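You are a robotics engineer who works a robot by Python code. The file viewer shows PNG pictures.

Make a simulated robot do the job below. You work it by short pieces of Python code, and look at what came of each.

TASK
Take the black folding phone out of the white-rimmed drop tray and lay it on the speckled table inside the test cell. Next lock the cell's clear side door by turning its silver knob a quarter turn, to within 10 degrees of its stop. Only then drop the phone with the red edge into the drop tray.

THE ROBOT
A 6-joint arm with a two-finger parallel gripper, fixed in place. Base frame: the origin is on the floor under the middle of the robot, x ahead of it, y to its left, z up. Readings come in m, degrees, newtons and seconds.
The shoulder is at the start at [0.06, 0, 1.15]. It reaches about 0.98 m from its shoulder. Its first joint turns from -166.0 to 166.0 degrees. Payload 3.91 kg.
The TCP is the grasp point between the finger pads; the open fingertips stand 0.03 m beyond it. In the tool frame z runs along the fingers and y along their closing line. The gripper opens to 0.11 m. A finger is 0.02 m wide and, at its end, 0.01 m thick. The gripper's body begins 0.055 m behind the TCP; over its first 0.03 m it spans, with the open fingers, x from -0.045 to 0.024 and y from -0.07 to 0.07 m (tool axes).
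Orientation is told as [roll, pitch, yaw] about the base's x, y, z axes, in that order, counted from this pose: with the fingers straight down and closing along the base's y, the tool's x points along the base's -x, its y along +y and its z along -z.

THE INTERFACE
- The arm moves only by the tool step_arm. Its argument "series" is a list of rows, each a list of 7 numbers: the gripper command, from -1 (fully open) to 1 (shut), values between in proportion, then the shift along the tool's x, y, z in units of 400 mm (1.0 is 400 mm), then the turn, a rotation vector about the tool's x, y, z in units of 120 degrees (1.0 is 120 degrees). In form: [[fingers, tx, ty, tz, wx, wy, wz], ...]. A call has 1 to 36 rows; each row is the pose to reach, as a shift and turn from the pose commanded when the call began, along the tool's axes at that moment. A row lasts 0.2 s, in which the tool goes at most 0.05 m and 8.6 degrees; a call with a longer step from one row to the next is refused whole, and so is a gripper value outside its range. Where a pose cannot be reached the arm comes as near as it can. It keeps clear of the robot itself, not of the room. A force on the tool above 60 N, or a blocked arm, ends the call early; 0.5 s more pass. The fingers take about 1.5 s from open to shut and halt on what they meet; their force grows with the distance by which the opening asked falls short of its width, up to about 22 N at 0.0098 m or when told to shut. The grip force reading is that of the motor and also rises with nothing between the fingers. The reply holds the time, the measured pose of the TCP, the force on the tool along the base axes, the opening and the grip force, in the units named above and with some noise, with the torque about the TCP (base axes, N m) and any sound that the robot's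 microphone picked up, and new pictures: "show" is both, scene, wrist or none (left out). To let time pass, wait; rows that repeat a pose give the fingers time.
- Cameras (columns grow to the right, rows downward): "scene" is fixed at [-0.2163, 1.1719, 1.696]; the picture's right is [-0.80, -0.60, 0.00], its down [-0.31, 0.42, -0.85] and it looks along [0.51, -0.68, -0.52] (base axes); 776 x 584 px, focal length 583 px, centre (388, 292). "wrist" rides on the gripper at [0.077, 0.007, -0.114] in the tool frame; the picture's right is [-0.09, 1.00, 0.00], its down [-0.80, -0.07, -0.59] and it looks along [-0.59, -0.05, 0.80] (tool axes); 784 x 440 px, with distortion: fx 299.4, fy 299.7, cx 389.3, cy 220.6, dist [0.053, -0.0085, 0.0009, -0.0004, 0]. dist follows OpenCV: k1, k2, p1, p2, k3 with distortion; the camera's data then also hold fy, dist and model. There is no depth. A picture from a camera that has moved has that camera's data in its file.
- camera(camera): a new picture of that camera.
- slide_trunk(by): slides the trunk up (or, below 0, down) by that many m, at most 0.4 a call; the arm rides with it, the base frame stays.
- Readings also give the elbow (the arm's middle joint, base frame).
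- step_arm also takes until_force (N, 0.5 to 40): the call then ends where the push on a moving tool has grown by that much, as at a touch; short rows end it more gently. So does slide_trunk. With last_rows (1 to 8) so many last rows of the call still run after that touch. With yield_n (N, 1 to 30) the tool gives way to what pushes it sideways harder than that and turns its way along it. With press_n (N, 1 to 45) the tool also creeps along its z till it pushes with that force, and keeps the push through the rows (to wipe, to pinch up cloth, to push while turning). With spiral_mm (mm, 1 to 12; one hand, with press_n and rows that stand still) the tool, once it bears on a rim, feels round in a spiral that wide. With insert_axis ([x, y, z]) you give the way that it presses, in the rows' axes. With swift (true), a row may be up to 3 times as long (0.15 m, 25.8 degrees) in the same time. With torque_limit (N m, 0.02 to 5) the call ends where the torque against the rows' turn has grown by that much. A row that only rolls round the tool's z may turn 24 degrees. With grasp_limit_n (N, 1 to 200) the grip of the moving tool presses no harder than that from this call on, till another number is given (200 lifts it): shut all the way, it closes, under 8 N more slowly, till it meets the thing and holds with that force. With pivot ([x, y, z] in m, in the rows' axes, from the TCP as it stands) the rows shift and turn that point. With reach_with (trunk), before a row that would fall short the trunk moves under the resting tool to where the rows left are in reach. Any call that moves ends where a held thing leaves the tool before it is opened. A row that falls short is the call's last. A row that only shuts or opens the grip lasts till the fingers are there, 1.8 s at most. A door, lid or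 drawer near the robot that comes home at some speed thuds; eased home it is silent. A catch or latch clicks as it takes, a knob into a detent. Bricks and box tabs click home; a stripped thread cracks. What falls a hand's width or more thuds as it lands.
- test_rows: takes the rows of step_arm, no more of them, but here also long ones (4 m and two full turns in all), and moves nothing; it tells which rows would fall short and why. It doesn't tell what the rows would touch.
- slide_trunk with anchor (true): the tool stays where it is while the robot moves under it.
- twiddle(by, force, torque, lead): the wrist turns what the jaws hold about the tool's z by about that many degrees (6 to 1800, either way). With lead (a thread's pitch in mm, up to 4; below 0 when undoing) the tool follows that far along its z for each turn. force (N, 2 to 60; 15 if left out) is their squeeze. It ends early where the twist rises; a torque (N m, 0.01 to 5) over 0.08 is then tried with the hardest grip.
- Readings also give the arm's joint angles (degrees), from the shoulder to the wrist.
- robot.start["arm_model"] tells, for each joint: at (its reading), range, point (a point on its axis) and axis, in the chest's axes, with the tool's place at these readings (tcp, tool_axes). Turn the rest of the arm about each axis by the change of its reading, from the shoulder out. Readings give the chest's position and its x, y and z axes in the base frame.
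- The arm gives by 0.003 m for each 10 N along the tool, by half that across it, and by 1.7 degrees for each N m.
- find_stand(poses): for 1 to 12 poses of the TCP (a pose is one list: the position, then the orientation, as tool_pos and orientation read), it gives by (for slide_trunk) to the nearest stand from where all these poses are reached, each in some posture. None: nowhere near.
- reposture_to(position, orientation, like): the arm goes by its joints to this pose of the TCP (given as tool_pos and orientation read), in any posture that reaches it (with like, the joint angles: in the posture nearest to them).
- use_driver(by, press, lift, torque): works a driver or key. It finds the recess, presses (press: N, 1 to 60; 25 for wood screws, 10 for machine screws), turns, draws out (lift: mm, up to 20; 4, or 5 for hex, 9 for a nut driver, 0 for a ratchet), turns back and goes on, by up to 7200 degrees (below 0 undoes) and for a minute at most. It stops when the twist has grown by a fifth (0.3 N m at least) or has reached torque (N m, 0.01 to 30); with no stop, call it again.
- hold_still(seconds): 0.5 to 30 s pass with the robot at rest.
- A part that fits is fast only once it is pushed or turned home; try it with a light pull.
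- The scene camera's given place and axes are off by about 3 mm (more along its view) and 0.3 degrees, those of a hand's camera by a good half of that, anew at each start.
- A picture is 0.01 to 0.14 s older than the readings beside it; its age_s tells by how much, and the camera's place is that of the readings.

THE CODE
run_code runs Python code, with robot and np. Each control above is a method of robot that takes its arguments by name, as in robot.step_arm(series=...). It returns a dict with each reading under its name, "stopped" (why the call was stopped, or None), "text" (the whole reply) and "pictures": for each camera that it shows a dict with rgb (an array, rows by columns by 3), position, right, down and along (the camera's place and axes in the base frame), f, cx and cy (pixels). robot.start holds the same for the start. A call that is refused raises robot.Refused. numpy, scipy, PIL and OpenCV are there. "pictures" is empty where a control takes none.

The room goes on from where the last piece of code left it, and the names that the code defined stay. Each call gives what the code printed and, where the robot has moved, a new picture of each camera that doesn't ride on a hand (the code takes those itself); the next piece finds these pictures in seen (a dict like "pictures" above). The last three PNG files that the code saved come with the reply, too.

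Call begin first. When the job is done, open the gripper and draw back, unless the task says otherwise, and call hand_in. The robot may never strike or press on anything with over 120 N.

Request:
begin()

```text
The code runs in /workdir/runs/start0.
t: 0.0
tool_pos: [0.2936, 0.193, 1.5084]
orientation: [0.0, 0.0, 0.0]
ft_force: [0.2, -0.6, 0.4]
torque: [0.0, 0.03, 0.0]
opening: 0.1101
grip_force: 0.0
joint angles: [-39.6, -9.9, 0.0, 79.9, 0.0, 110.1, 39.6]
elbow: [0.0366, -0.0197, 1.5529]
trunk travel left (down, up): [-0.575, 0.035]
chest position: [-0.0015, -0.0008, 1.1496]
chest axes: [[1.0, -0.0002, 0.0], [0.0002, 1.0, 0.0], [0.0, 0.0, 1.0]]
at 0 s; pictures: scene
```

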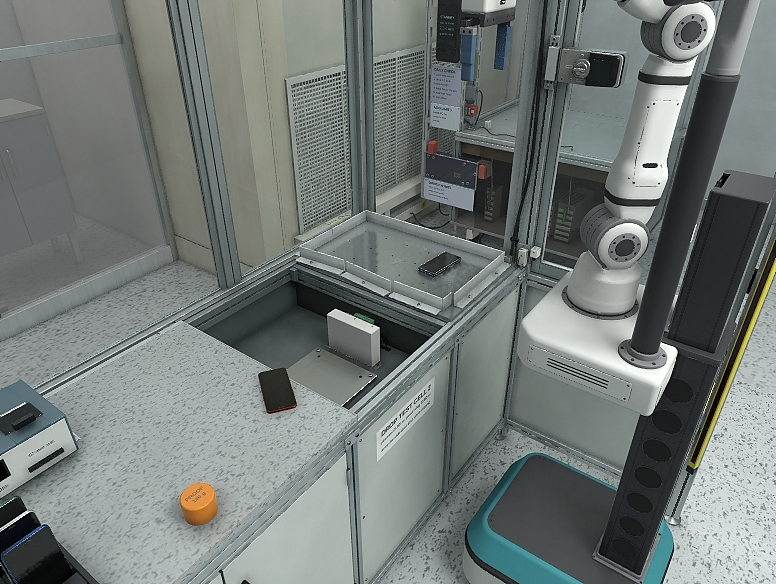

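```python
import json
from PIL import Image
s=robot.start
for k,v in s.items():
    if k!='pictures': print(k, v)
for k,v in s['pictures'].items():
    print(k,{a:b for a,b in v.items() if a!='rgb'})
r=robot.camera(camera='wrist')
for k,v in r['pictures'].items():
    print(k,{a:b for a,b in v.items() if a!='rgb'})
    Image.fromarray(v['rgb']).save('w0.png')
im=Image.fromarray(s['pictures']['scene']['rgb'])
im.resize((1552,1168),Image.LANCZOS).save('s0.png')
```

```text
stopped None
text t: 0.0
tool_pos: [0.2936, 0.193, 1.5084]
orientation: [0.0, 0.0, 0.0]
ft_force: [0.2, -0.6, 0.4]
torque: [0.0, 0.03, 0.0]
opening: 0.1101
grip_force: 0.0
joint angles: [-39.6, -9.9, 0.0, 79.9, 0.0, 110.1, 39.6]
elbow: [0.0366, -0.0197, 1.5529]
trunk travel left (down, up): [-0.575, 0.035]
chest position: [-0.0015, -0.0008, 1.1496]
chest axes: [[1.0, -0.0002, 0.0], [0.0002, 1.0, 0.0], [0.0, 0.0, 1.0]]
t 0.0
tool_pos [0.2936, 0.193, 1.5084]
orientation [0.0, 0.0, 0.0]
ft_force [0.2, -0.6, 0.4]
torque [0.0, 0.03, 0.0]
opening 0.1101
grip_force 0.0
joint angles [-39.6, -9.9, 0.0, 79.9, 0.0, 110.1, 39.6]
elbow [0.0366, -0.0197, 1.5529]
trunk travel left (down, up) [-0.575, 0.035]
chest position [-0.0015, -0.0008, 1.1496]
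chest axes [[1.0, -0.0002, 0.0], [0.0002, 1.0, 0.0], [0.0, 0.0, 1.0]]
arm_model {'at': [-39.63, -9.92, 0.0, 79.87, -0.01, 110.05, 39.65], 'range': [[-164.0, 164.0], [-84.0, 118.0], [0.0, 0.0], [2.0, 147.0], [-164.0, 164.0], [-115.0, 115.0], [-172.0, 172.0]], 'point': [[0.06, 0.0, -0.1598], [0.06, 0.0, 0.0002], [0.0441, -0.0132, 0.1184], [0.0356, -0.0203, 0.4007], [0.1113, 0.0424, 0.4768], [0.2933, 0.1931, 0.5631], [0.2933, 0.1931, 0.4931]], 'axis': [[0.0, 0.0, -1.0], [-0.6378, 0.7702, 0.0], [0.0, 0.0, 0.0], [-0.6378, 0.7702, 0.0], [0.7235, 0.5992, 0.3429], [-0.6378, 0.7702, -0.0001], [0.0001, 0.0, -1.0]], 'slides': [False, False, False, False, False, False, False], 'tcp': [0.2933, 0.1931, 0.3581], 'tool_axes': [[-1.0, 0.0003, -0.0001], [0.0003, 1.0, 0.0], [0.0001, 0.0, -1.0]]}
scene {'position': array([-0.2163,  1.1719,  1.696 ]), 'right': array([-0.8029, -0.5962,  0.    ]), 'down': array([-0.3126,  0.421 , -0.8515]), 'along': array([ 0.5076, -0.6836, -0.5244]), 'f': 583.3, 'cx': 388.0, 'cy': 292.0, 'age_s': 0.019}
wrist {'position': array([0.2143, 0.2003, 1.6226]), 'right': array([ 0.0889,  0.9961, -0.0011]), 'down': array([ 0.8018, -0.0709,  0.5934]), 'along': array([ 0.5909, -0.0536, -0.805 ]), 'f': 299.4, 'cx': 389.3, 'cy': 220.6, 'fy': 299.7, 'dist': array([ 0.053 , -0.0085,  0.0009, -0.0004,  0.    ]), 'model': 'radial', 'age_s': 0.048}
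wrist {'position': array([0.2143, 0.2003, 1.6226]), 'right': array([ 0.0889,  0.9961, -0.0011]), 'down': array([ 0.8018, -0.0709,  0.5934]), 'along': array([ 0.5909, -0.0536, -0.805 ]), 'f': 299.4, 'cx': 389.3, 'cy': 220.6, 'fy': 299.7, 'dist': array([ 0.053 , -0.0085,  0.0009, -0.0004,  0.    ]), 'model': 'radial', 'age_s': 0.048}
at 0 s; pictures: w0.png, s0.png
```

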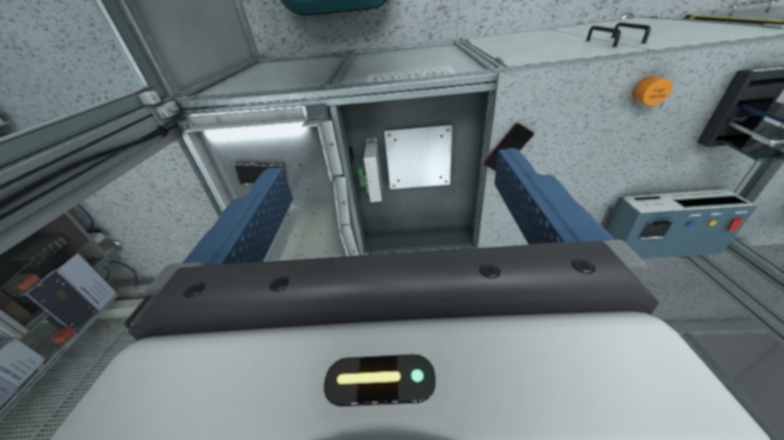

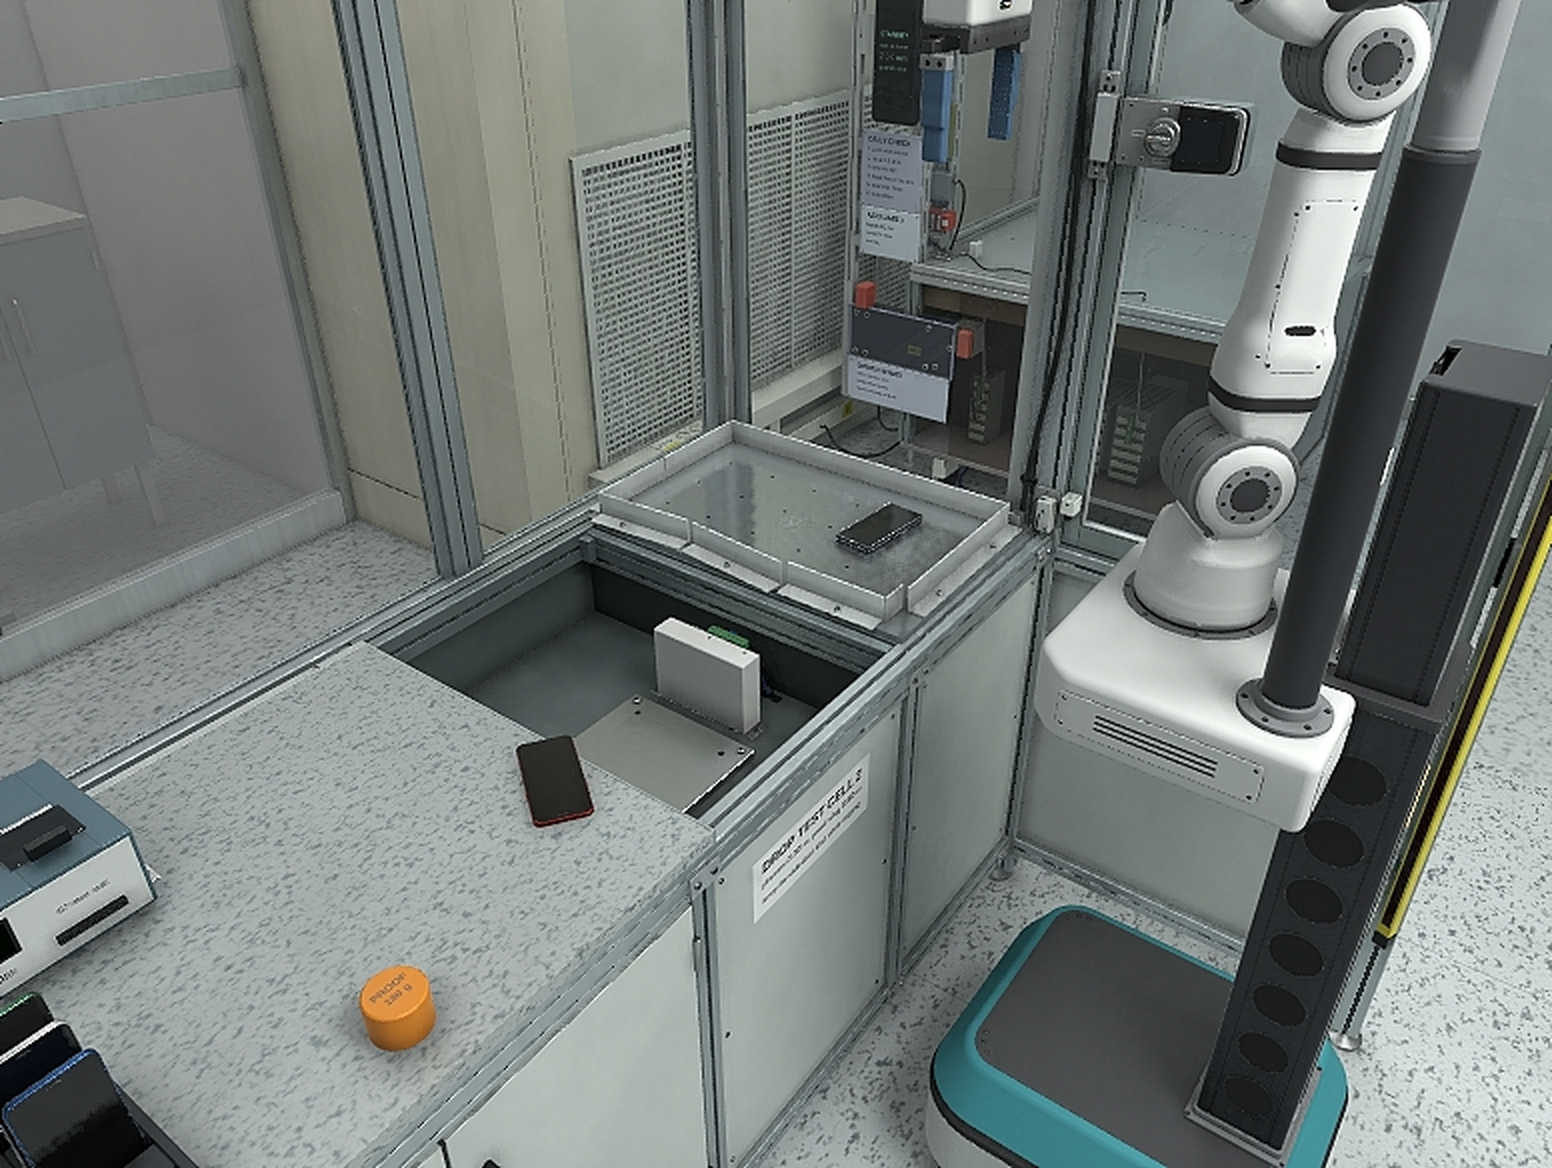

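```python
import cv2
from scipy.spatial.transform import Rotation as Rot
np.set_printoptions(precision=4,suppress=True)
S0=s['pictures']['scene']; W0=r['pictures']['wrist']
def ray(c,uv):
    u,v=uv
    if 'dist' in c:
        K=np.array([[c['f'],0,c['cx']],[0,c['fy'],c['cy']],[0,0,1]])
        x,y=cv2.undistortPoints(np.array([[[u,v]]],float),K,np.array(c['dist']))[0,0]
    else:
        x=(u-c['cx'])/c['f']; y=(v-c['cy'])/c['f']
    d=x*np.array(c['right'])+y*np.array(c['down'])+np.array(c['along'])
    return np.array(c['position']),d/np.linalg.norm(d)
def proj(c,P):
    q=np.array(P)-c['position']
    x=q@c['right'];y=q@c['down'];z=q@c['along']
    if 'dist' in c:
        K=np.array([[c['f'],0,c['cx']],[0,c['fy'],c['cy']],[0,0,1]])
        return cv2.projectPoints(np.array([[x,y,z]]),np.zeros(3),np.zeros(3),K,np.array(c['dist']))[0][0,0]
    return np.array([c['cx']+c['f']*x/z,c['cy']+c['f']*y/z])
def tri(*obs):
    A=np.zeros((3,3));b=np.zeros(3);R=[]
    for c,uv in obs:
        o,d=ray(c,uv);M=np.eye(3)-np.outer(d,d);A+=M;b+=M@o;R.append((o,M))
    P=np.linalg.solve(A,b)
    return P,[round(float(np.linalg.norm(M@(P-o))),4) for o,M in R]
def plane(c,uv,val,ax=2):
    o,d=ray(c,uv);return o+d*(val-o[ax])/d[ax]
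def crop(c,box,name,k=4,grid=True):
    from PIL import ImageDraw
    im=Image.fromarray(c['rgb']).crop(box).resize(((box[2]-box[0])*k,(box[3]-box[1])*k),Image.BICUBIC)
    if grid:
        d=ImageDraw.Draw(im)
        st=10 if k>=6 else 20
        for u in range((box[0]//st+1)*st,box[2],st):
            x=(u-box[0]+.5)*k; d.line([(x,0),(x,8)],fill=(255,255,0)); d.text((x-8,9),str(u),fill=(255,255,0))
        for v in range((box[1]//st+1)*st,box[3],st):
            y=(v-box[1]+.5)*k; d.line([(0,y),(8,y)],fill=(255,255,0)); d.text((10,y-5),str(v),fill=(255,255,0))
    im.save(name)
crop(S0,(500,10,660,130),'a.png',8)
crop(S0,(280,190,560,340),'b.png',5)
crop(W0,(160,60,560,280),'c.png',4)
```

```text
at 0 s; pictures: a.png, b.png, c.png
```

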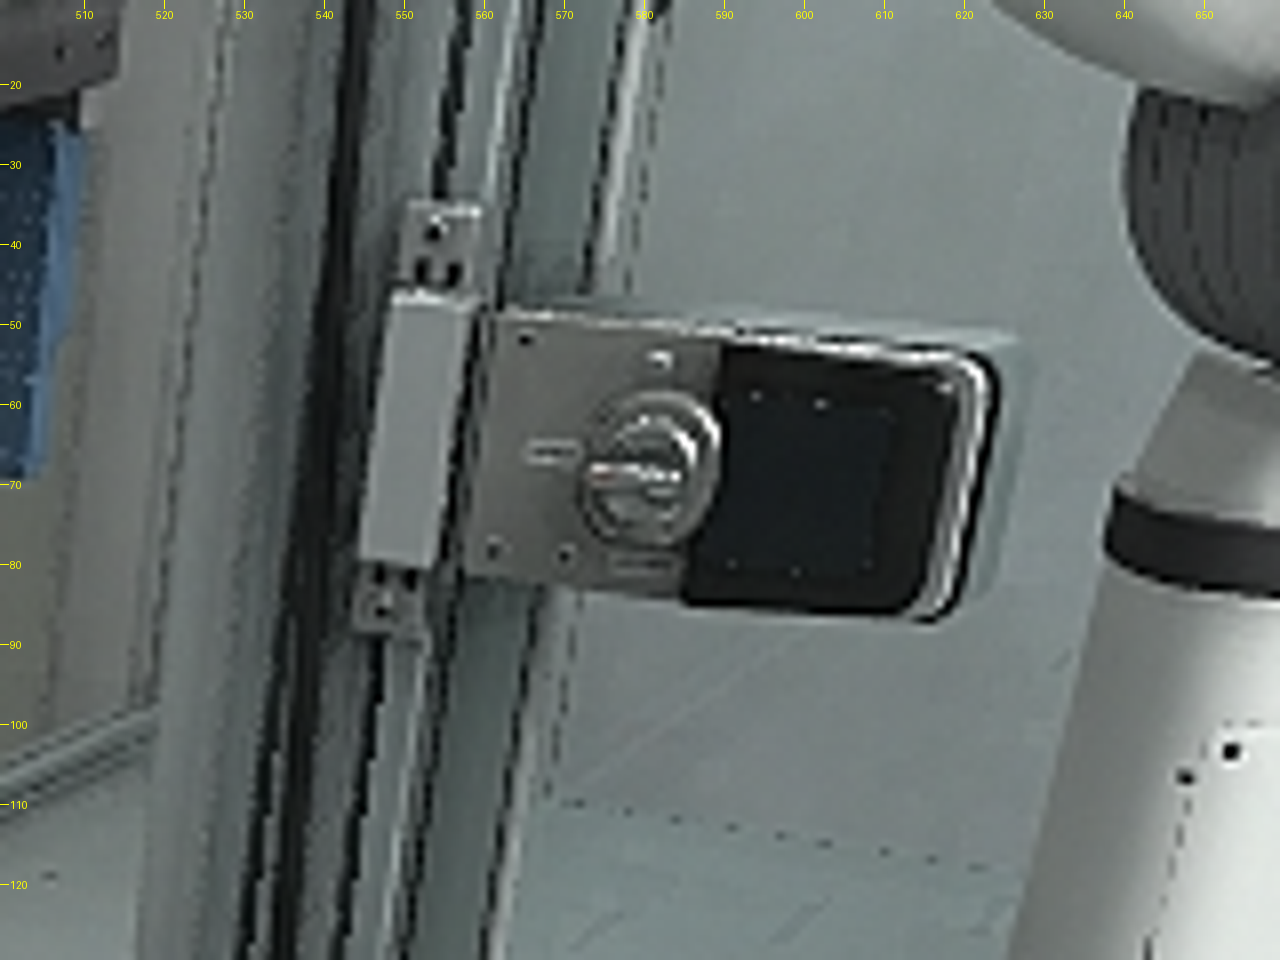

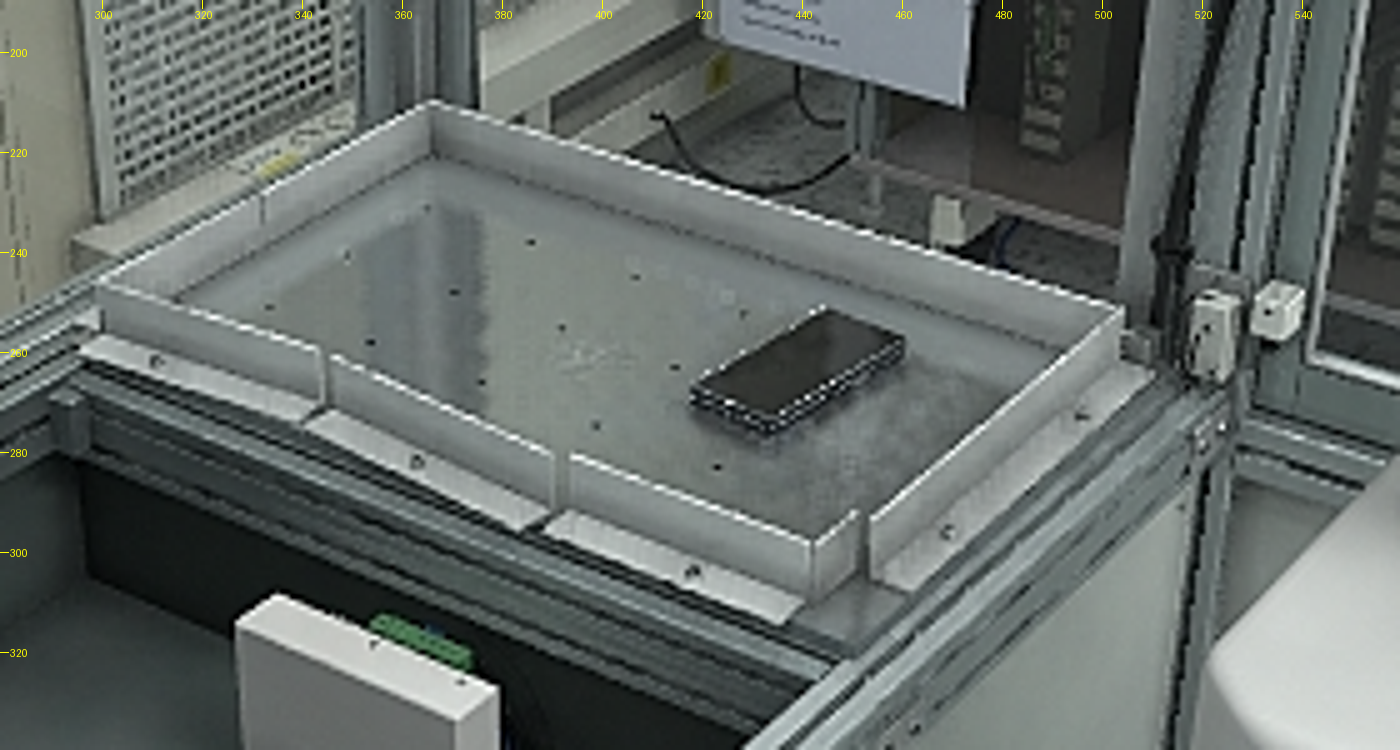

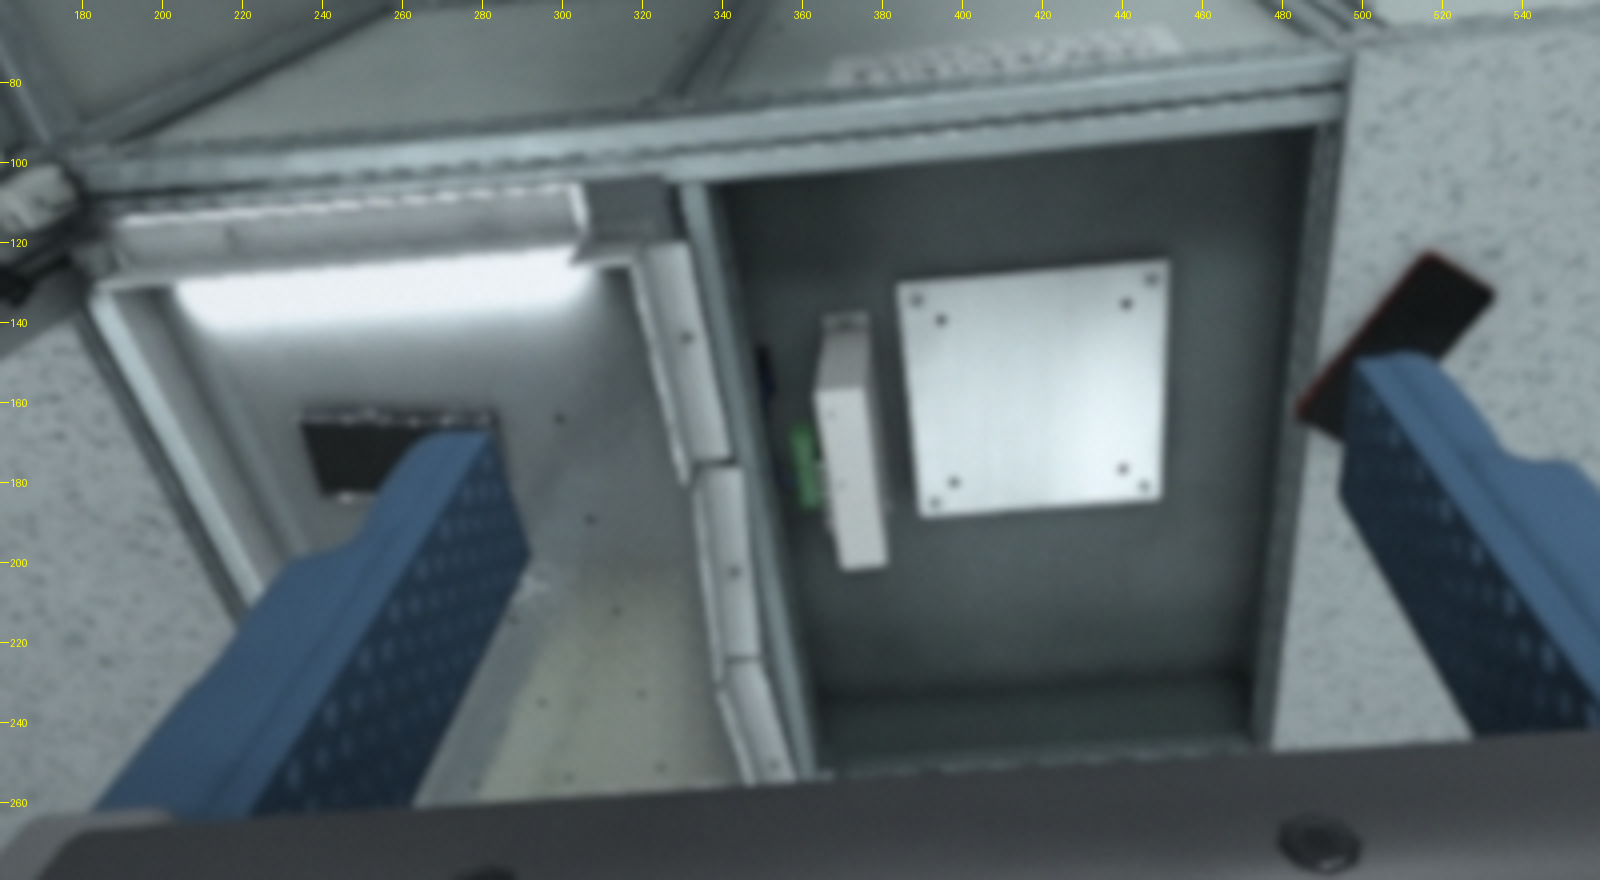

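```python
print('tray near -y corner',tri((S0,(504,251)),(W0,(184,132))))
print('tray near +y corner',tri((S0,(442,297.5)),(W0,(317,125))))
print('black phone',tri((S0,(460,257)),(W0,(235,164))))
print('black phone',tri((S0,(445,251.5)),(W0,(240,183))))
print('black phone',tri((S0,(433,272)),(W0,(283,163))))
crop(S0,(240,350,370,440),'a.png',8)
print('red phone',tri((S0,(296,407)),(W0,(517,122))))
print('red phone',tri((S0,(267,413)),(W0,(533,133))))
print('red phone',tri((S0,(286,368)),(W0,(483.5,162))))
print('orange',tri((S0,(198,496)),(W0,(657,92))))
print('table corner',tri((S0,(356,415)),(W0,(497,72))))
```

```text
tray near -y corner (array([ 0.4579, -0.3554,  0.8441]), [0.0046, 0.0046])
tray near +y corner (array([ 0.469 , -0.0102,  0.8402]), [0.0061, 0.0061])
black phone (array([ 0.5677, -0.2766,  0.8204]), [0.0061, 0.0061])
black phone (array([ 0.6328, -0.2913,  0.8132]), [0.0057, 0.0057])
black phone (array([ 0.5762, -0.1364,  0.8256]), [0.0088, 0.0088])
red phone (array([0.5179, 0.5199, 0.805 ]), [0.0023, 0.0023])
red phone (array([0.5551, 0.57  , 0.8032]), [0.0037, 0.0037])
red phone (array([0.6258, 0.4413, 0.8107]), [0.0032, 0.0032])
orange (array([0.4645, 0.8175, 0.8449]), [0.0018, 0.0018])
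table corner (array([0.3949, 0.4546, 0.7989]), [0.0072, 0.0072])
at 0 s; pictures: a.png
```

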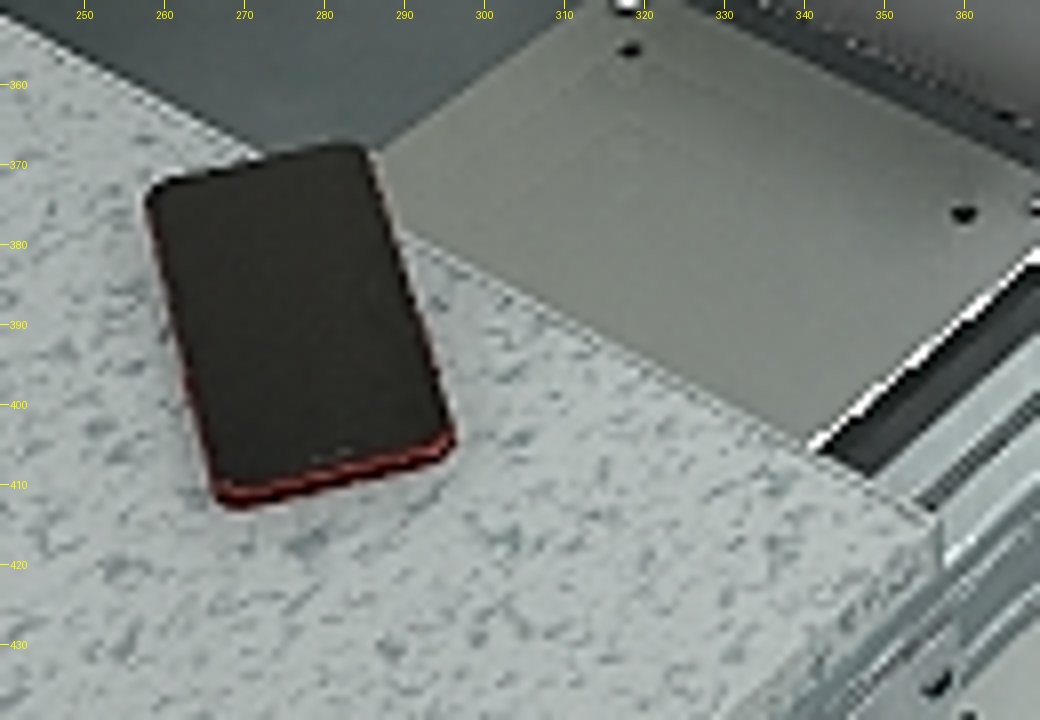

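```python
R0=np.diag([-1.,1,-1])
def Rof(o): return Rot.from_euler('xyz',o,degrees=True).as_matrix()@R0
def oof(R): return Rot.from_matrix(R@R0.T).as_euler('xyz',degrees=True)
class St: pass
st=St(); st.p=np.array(s['tool_pos']); st.R=Rof(s['orientation']); st.g=-1.; st.last=s
def gof(w): return float(np.clip(1-2*w/0.11,-1,1))
def rows_to(p,R,g=None,dl=0.04,da=7.,n=None):
    g=st.g if g is None else g
    d=st.R.T@(np.array(p)-st.p); w=Rot.from_matrix(st.R.T@R).as_rotvec(degrees=True)
    if n is None: n=max(1,int(np.ceil(max(np.linalg.norm(d)/dl,np.linalg.norm(w)/da))))
    return [[g,*(d*i/n/0.4).tolist(),*(w*i/n/120).tolist()] for i in range(1,n+1)]
def brief(r):
    print({k:r.get(k) for k in ['t','tool_pos','orientation','ft_force','torque','opening','grip_force','joint angles','stopped']})
    ex=[l for l in r['text'].split('\n') if l.split(':')[0] not in ['t','tool_pos','orientation','ft_force','torque','opening','grip_force','joint angles','chest axes','chest position','trunk travel left (down, up)','elbow']]
    if ex: print('   ',ex)
def sync(r):
    st.p=np.array(r['tool_pos']); st.R=Rof(r['orientation']); st.last=r
def move(p=None,o=None,g=None,dl=0.04,da=7.,n=None,show=None,quiet=False,**kw):
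    p=st.p if p is None else np.array(p,float)
    R=st.R if o is None else (o if np.shape(o)==(3,3) else Rof(o))
    rows=rows_to(p,R,g,dl,da,n)
    if g is not None: st.g=g
    if show: kw['show']=show
    r=robot.step_arm(series=rows,**kw)
    st.last=r
    err=np.linalg.norm(np.array(r['tool_pos'])-p)
    if r['stopped'] or err>0.006: sync(r)
    else: st.p=p.copy(); st.R=R.copy()
    if not quiet or r['stopped']: brief(r)
    return r
def test(p,o):
    R=o if np.shape(o)==(3,3) else Rof(o)
    return robot.test_rows(series=rows_to(p,R))['text']
def wrist(name='w.png',k=2):
    c=robot.camera(camera='wrist')['pictures']['wrist']
    Image.fromarray(c['rgb']).resize((784*k,440*k),Image.BICUBIC).save(name); return c
print(test([0.5,0.0,1.25],[0,0,-90]))
for P in [[0.6,-0.21,0.83,0,0,-90],[0.46,0.62,0.83,0,0,0],[0.46,0.62,0.83,0,0,-90],[0.46,0.62,0.83,0,0,90],[0.5,0.66,0.83,0,0,-90],[0.59,0.505,0.83,0,0,-40]]:
    print(P,robot.find_stand(poses=[P])['text'])
```

```text
every row is in reach
[0.6, -0.21, 0.83, 0, 0, -90] by: 0.0
[0.46, 0.62, 0.83, 0, 0, 0] by: None
[0.46, 0.62, 0.83, 0, 0, -90] by: None
[0.46, 0.62, 0.83, 0, 0, 90] by: None
[0.5, 0.66, 0.83, 0, 0, -90] by: None
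[0.59, 0.505, 0.83, 0, 0, -40] by: -0.1
at 0 s; pictures: scene
```

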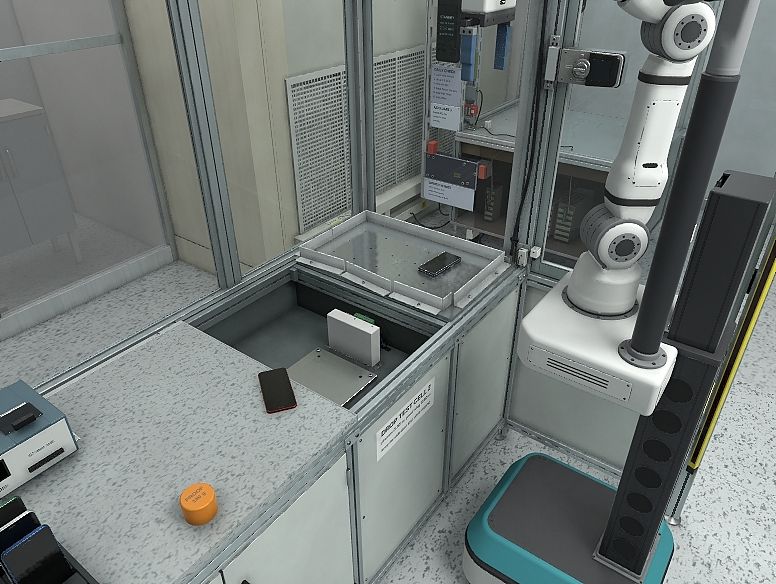

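```python
move([0.5,0.0,1.25],[0,0,-90])
W1=wrist('w.png')
```

```text
{'t': 3.1, 'tool_pos': [0.4984, -0.0004, 1.2503], 'orientation': [-0.1, 0.0, -90.0], 'ft_force': [0.3, 0.3, 0.8], 'torque': [0.02, 0.0, 0.0], 'opening': 0.1101, 'grip_force': 0.0, 'joint angles': [0.1, 5.9, 0.0, 103.8, 0.0, 70.5, 89.8], 'stopped': None}
    ["joints allow a turn about the tool's z of: [80.0, -260.0]"]
at 3 s; pictures: scene, w.png
```

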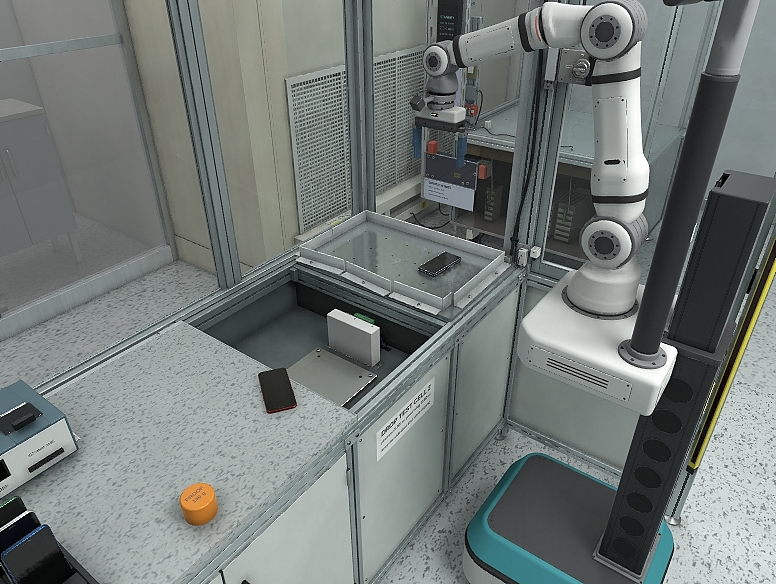

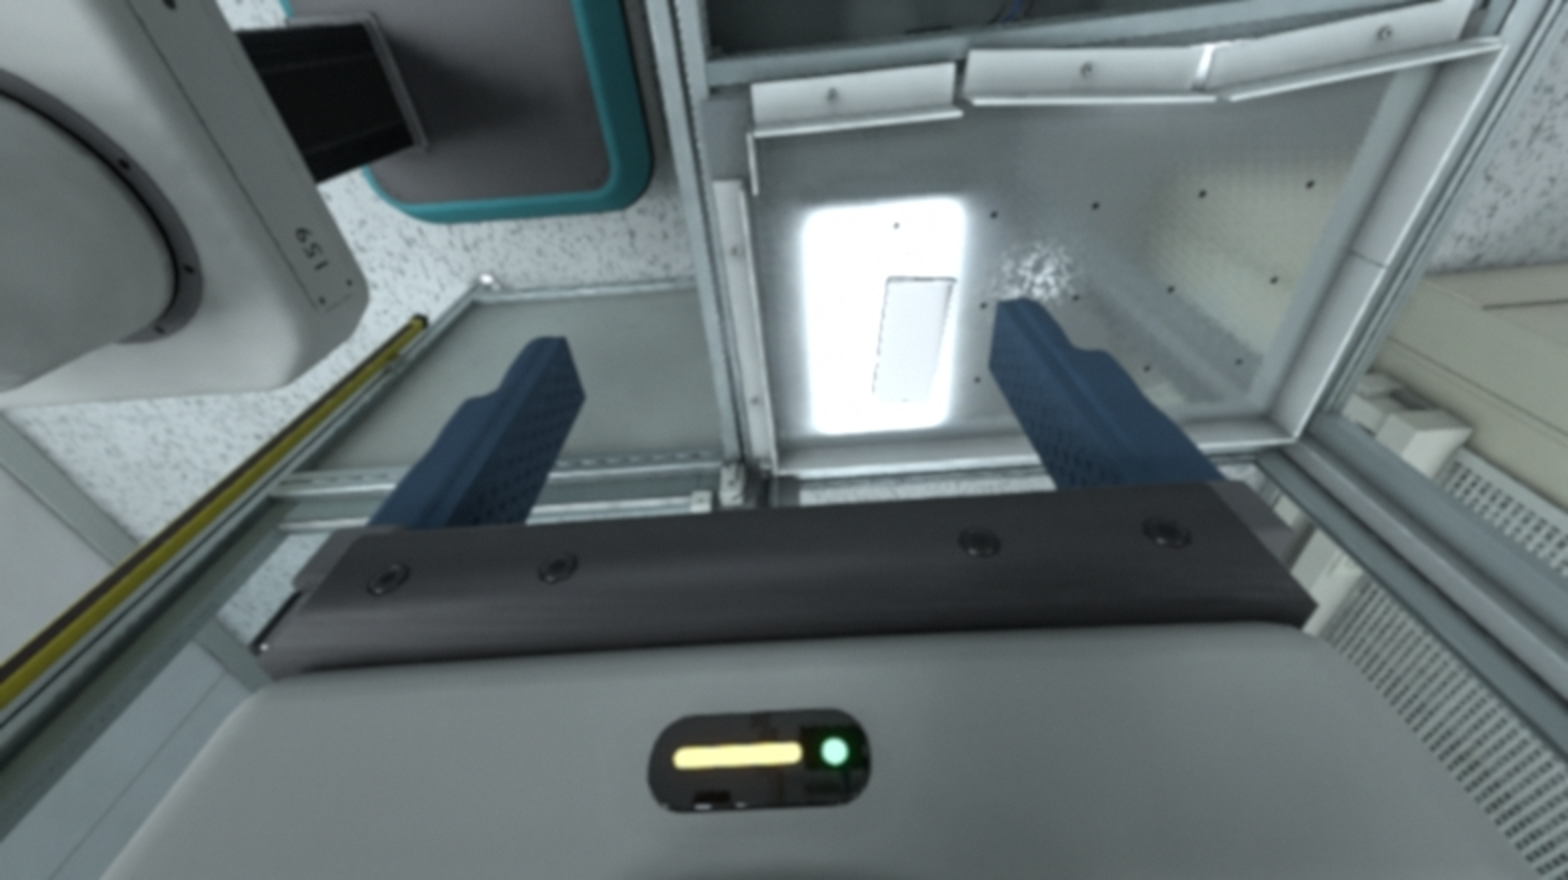

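```python
for uv in [(443.5,139),(477,139),(465,201),(436,200)]:
    print(plane(W1,uv,0.815))
move([0.60,-0.18,1.0],[0,0,-90])
W2=wrist('w.png')
```

```text
[ 0.5886 -0.1445  0.815 ]
[ 0.6514 -0.1504  0.815 ]
[ 0.6377 -0.288   0.815 ]
[ 0.5753 -0.2799  0.815 ]
{'t': 5.4, 'tool_pos': [0.5963, -0.1793, 1.0004], 'orientation': [-0.1, 0.0, -89.8], 'ft_force': [-0.1, 0.4, -0.9], 'torque': [0.0, 0.02, -0.01], 'opening': 0.1101, 'grip_force': 0.0, 'joint angles': [18.4, 38.3, 0.0, 96.7, -0.1, 45.1, 71.5], 'stopped': None}
    ["joints allow a turn about the tool's z of: [100.0, -240.0]"]
at 5 s; pictures: scene, w.png
```

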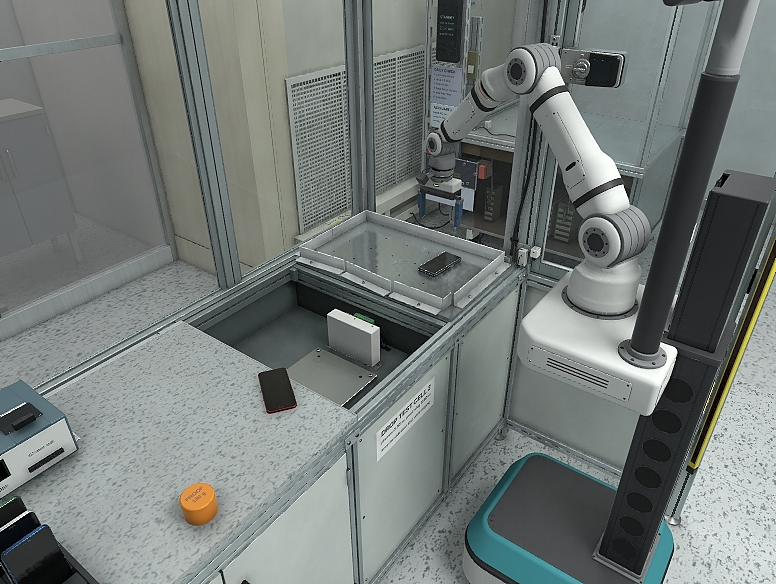

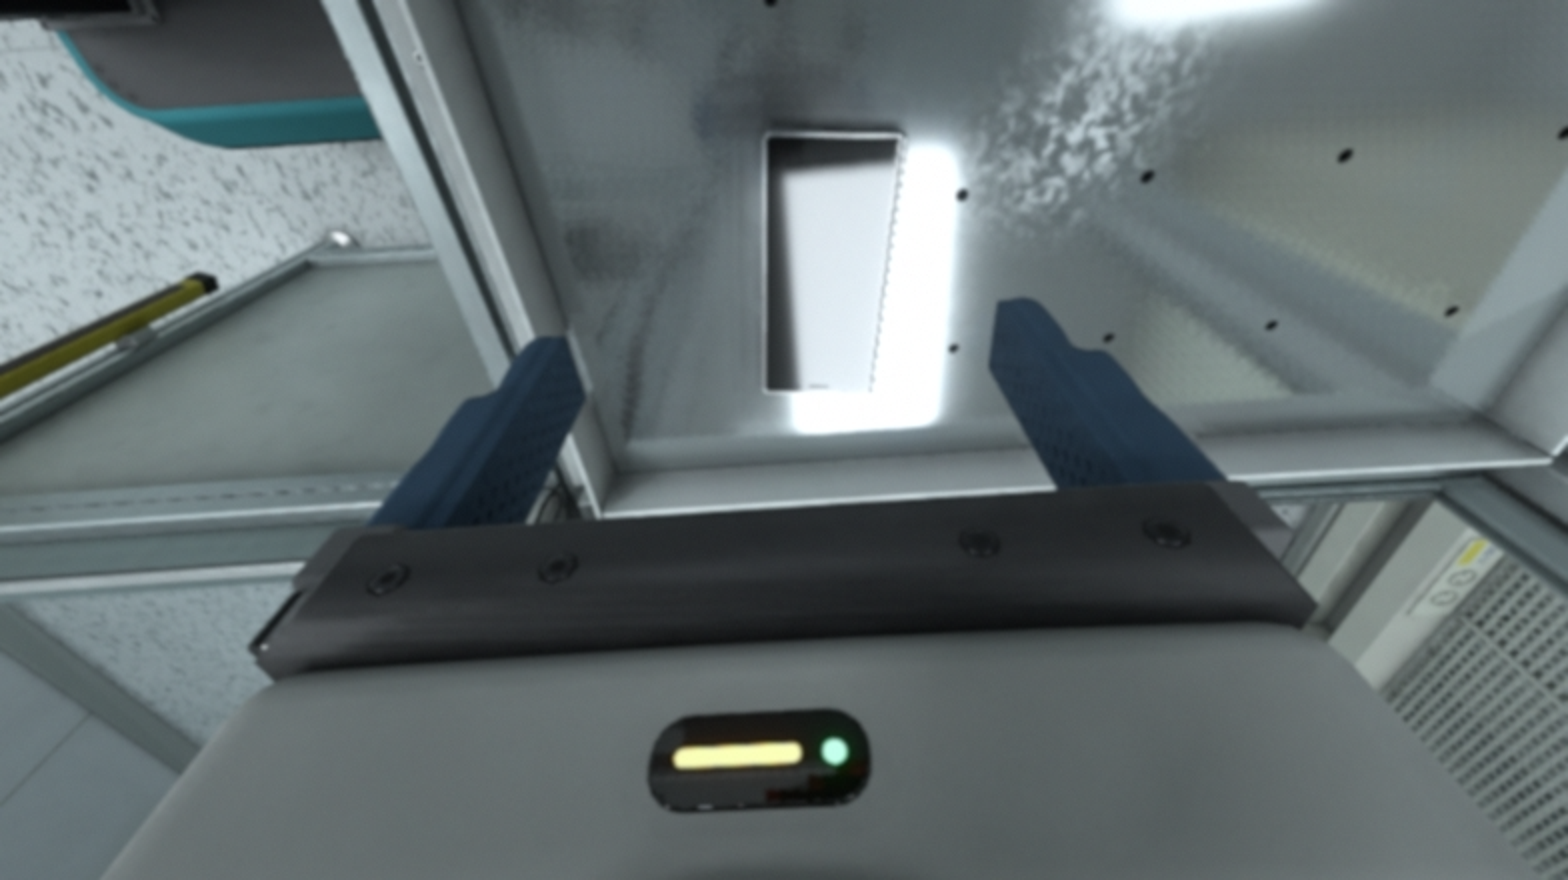

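```python
a=[(443.5,139),(477,139),(465,201),(436,200)]
b=[(383,66.5),(452,66.5),(436,196),(382,195.5)]
for x,y in zip(a,b): print(tri((W1,x),(W2,y)), plane(W2,y,0.815))
def blob(c,uv,r=4):
    g=c['rgb'].astype(float).mean(2);u,v=int(round(uv[0])),int(round(uv[1]))
    p=g[v-r:v+r+1,u-r:u+r+1];w=np.clip(np.median(p)-p-0.3*(np.median(p)-p.min()),0,None)
    yy,xx=np.mgrid[v-r:v+r+1,u-r:u+r+1];return (float((w*xx).sum()/w.sum()),float((w*yy).sum()/w.sum()))
for x,y in [((492,152),(481,97)),((538,149),(573.5,88)),((585,144),(672.5,77.5)),((488,190),(476.5,174)),((573,184),(635.5,162.5)),((619,181),(725.5,155.5))]:
    print('hole',tri((W1,blob(W1,x,3)),(W2,blob(W2,y))))
print(robot.hold_still(seconds=0.5)['text'])
crop(W2,(350,40,490,220),'a.png',6)
```

```text
(array([ 0.5922, -0.1559,  0.7877]), [0.0007, 0.0007]) [ 0.5926 -0.1518  0.815 ]
(array([ 0.6593, -0.1627,  0.7849]), [0.0, 0.0]) [ 0.6542 -0.1572  0.815 ]
(array([ 0.6462, -0.3135,  0.7789]), [0.0014, 0.0014]) [ 0.6415 -0.2923  0.815 ]
(array([ 0.5772, -0.2937,  0.7982]), [0.0025, 0.0025]) [ 0.5782 -0.2863  0.815 ]
hole (array([ 0.6907, -0.1941,  0.7847]), [0.0001, 0.0001])
hole (array([ 0.781 , -0.1938,  0.7865]), [0.0001, 0.0001])
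hole (array([ 0.8687, -0.1927,  0.79  ]), [0.0004, 0.0004])
hole (array([ 0.6983, -0.2905,  0.7716]), [0.0004, 0.0004])
hole (array([ 0.8699, -0.2812,  0.7906]), [0.0007, 0.0007])
hole (array([ 0.9592, -0.2802,  0.793 ]), [0.0004, 0.0004])
t: 5.9
tool_pos: [0.5964, -0.1792, 1.0004]
orientation: [-0.1, -0.1, -90.0]
ft_force: [-0.5, 0.4, -0.6]
mean force: [-0.17, 0.19, 0.05]
torque: [0.01, 0.01, 0.01]
opening: 0.1101
grip_force: 0.1
joint angles: [18.4, 38.3, 0.0, 96.7, -0.2, 45.0, 71.6]
elbow: [0.3217, -0.0895, 1.4404]
trunk travel left (down, up): [-0.575, 0.035]
chest position: [-0.0014, -0.0008, 1.1496]
chest axes: [[1.0, -0.0001, 0.0], [0.0001, 1.0, 0.0], [0.0, 0.0, 1.0]]
at 6 s; pictures: scene, a.png
```

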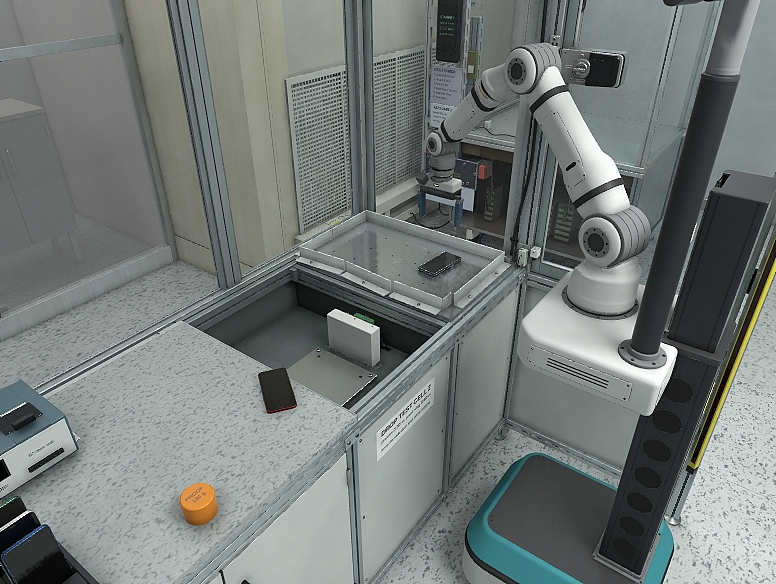

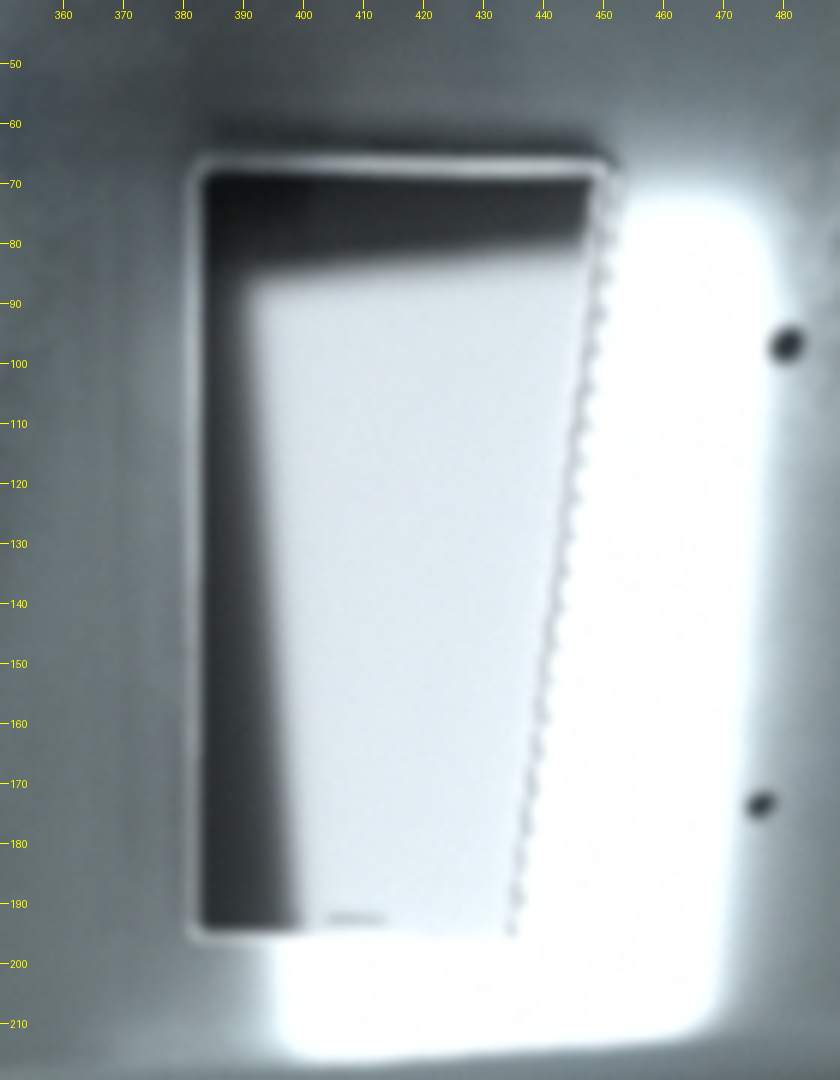

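```python
sync(robot.hold_still(seconds=0.5))
sync(move([0.54,-0.20,0.95],[0,0,-90])); robot.hold_still(seconds=0.5)
W3=wrist('w3.png')
sync(move([0.69,-0.20,0.95],[0,0,-90])); robot.hold_still(seconds=0.5)
W4=wrist('w4.png')
```

```text
{'t': 7.3, 'tool_pos': [0.5413, -0.201, 0.95], 'orientation': [0.0, -0.1, -90.0], 'ft_force': [0.1, 0.1, 0.1], 'torque': [0.01, 0.02, -0.01], 'opening': 0.1101, 'grip_force': 0.2, 'joint angles': [22.7, 38.6, 0.0, 106.7, -0.1, 34.7, 67.2], 'stopped': None}
    ["joints allow a turn about the tool's z of: [100.0, -240.0]"]
{'t': 9.0, 'tool_pos': [0.692, -0.1975, 0.9496], 'orientation': [-0.2, 0.2, -90.0], 'ft_force': [-0.5, 0.0, -0.2], 'torque': [0.03, 0.02, -0.01], 'opening': 0.1101, 'grip_force': 0.1, 'joint angles': [17.4, 54.3, 0.0, 73.4, 0.2, 52.5, 72.4], 'stopped': None}
    ["joints allow a turn about the tool's z of: [100.0, -240.0]"]
at 9 s; pictures: scene, w3.png, w4.png
```

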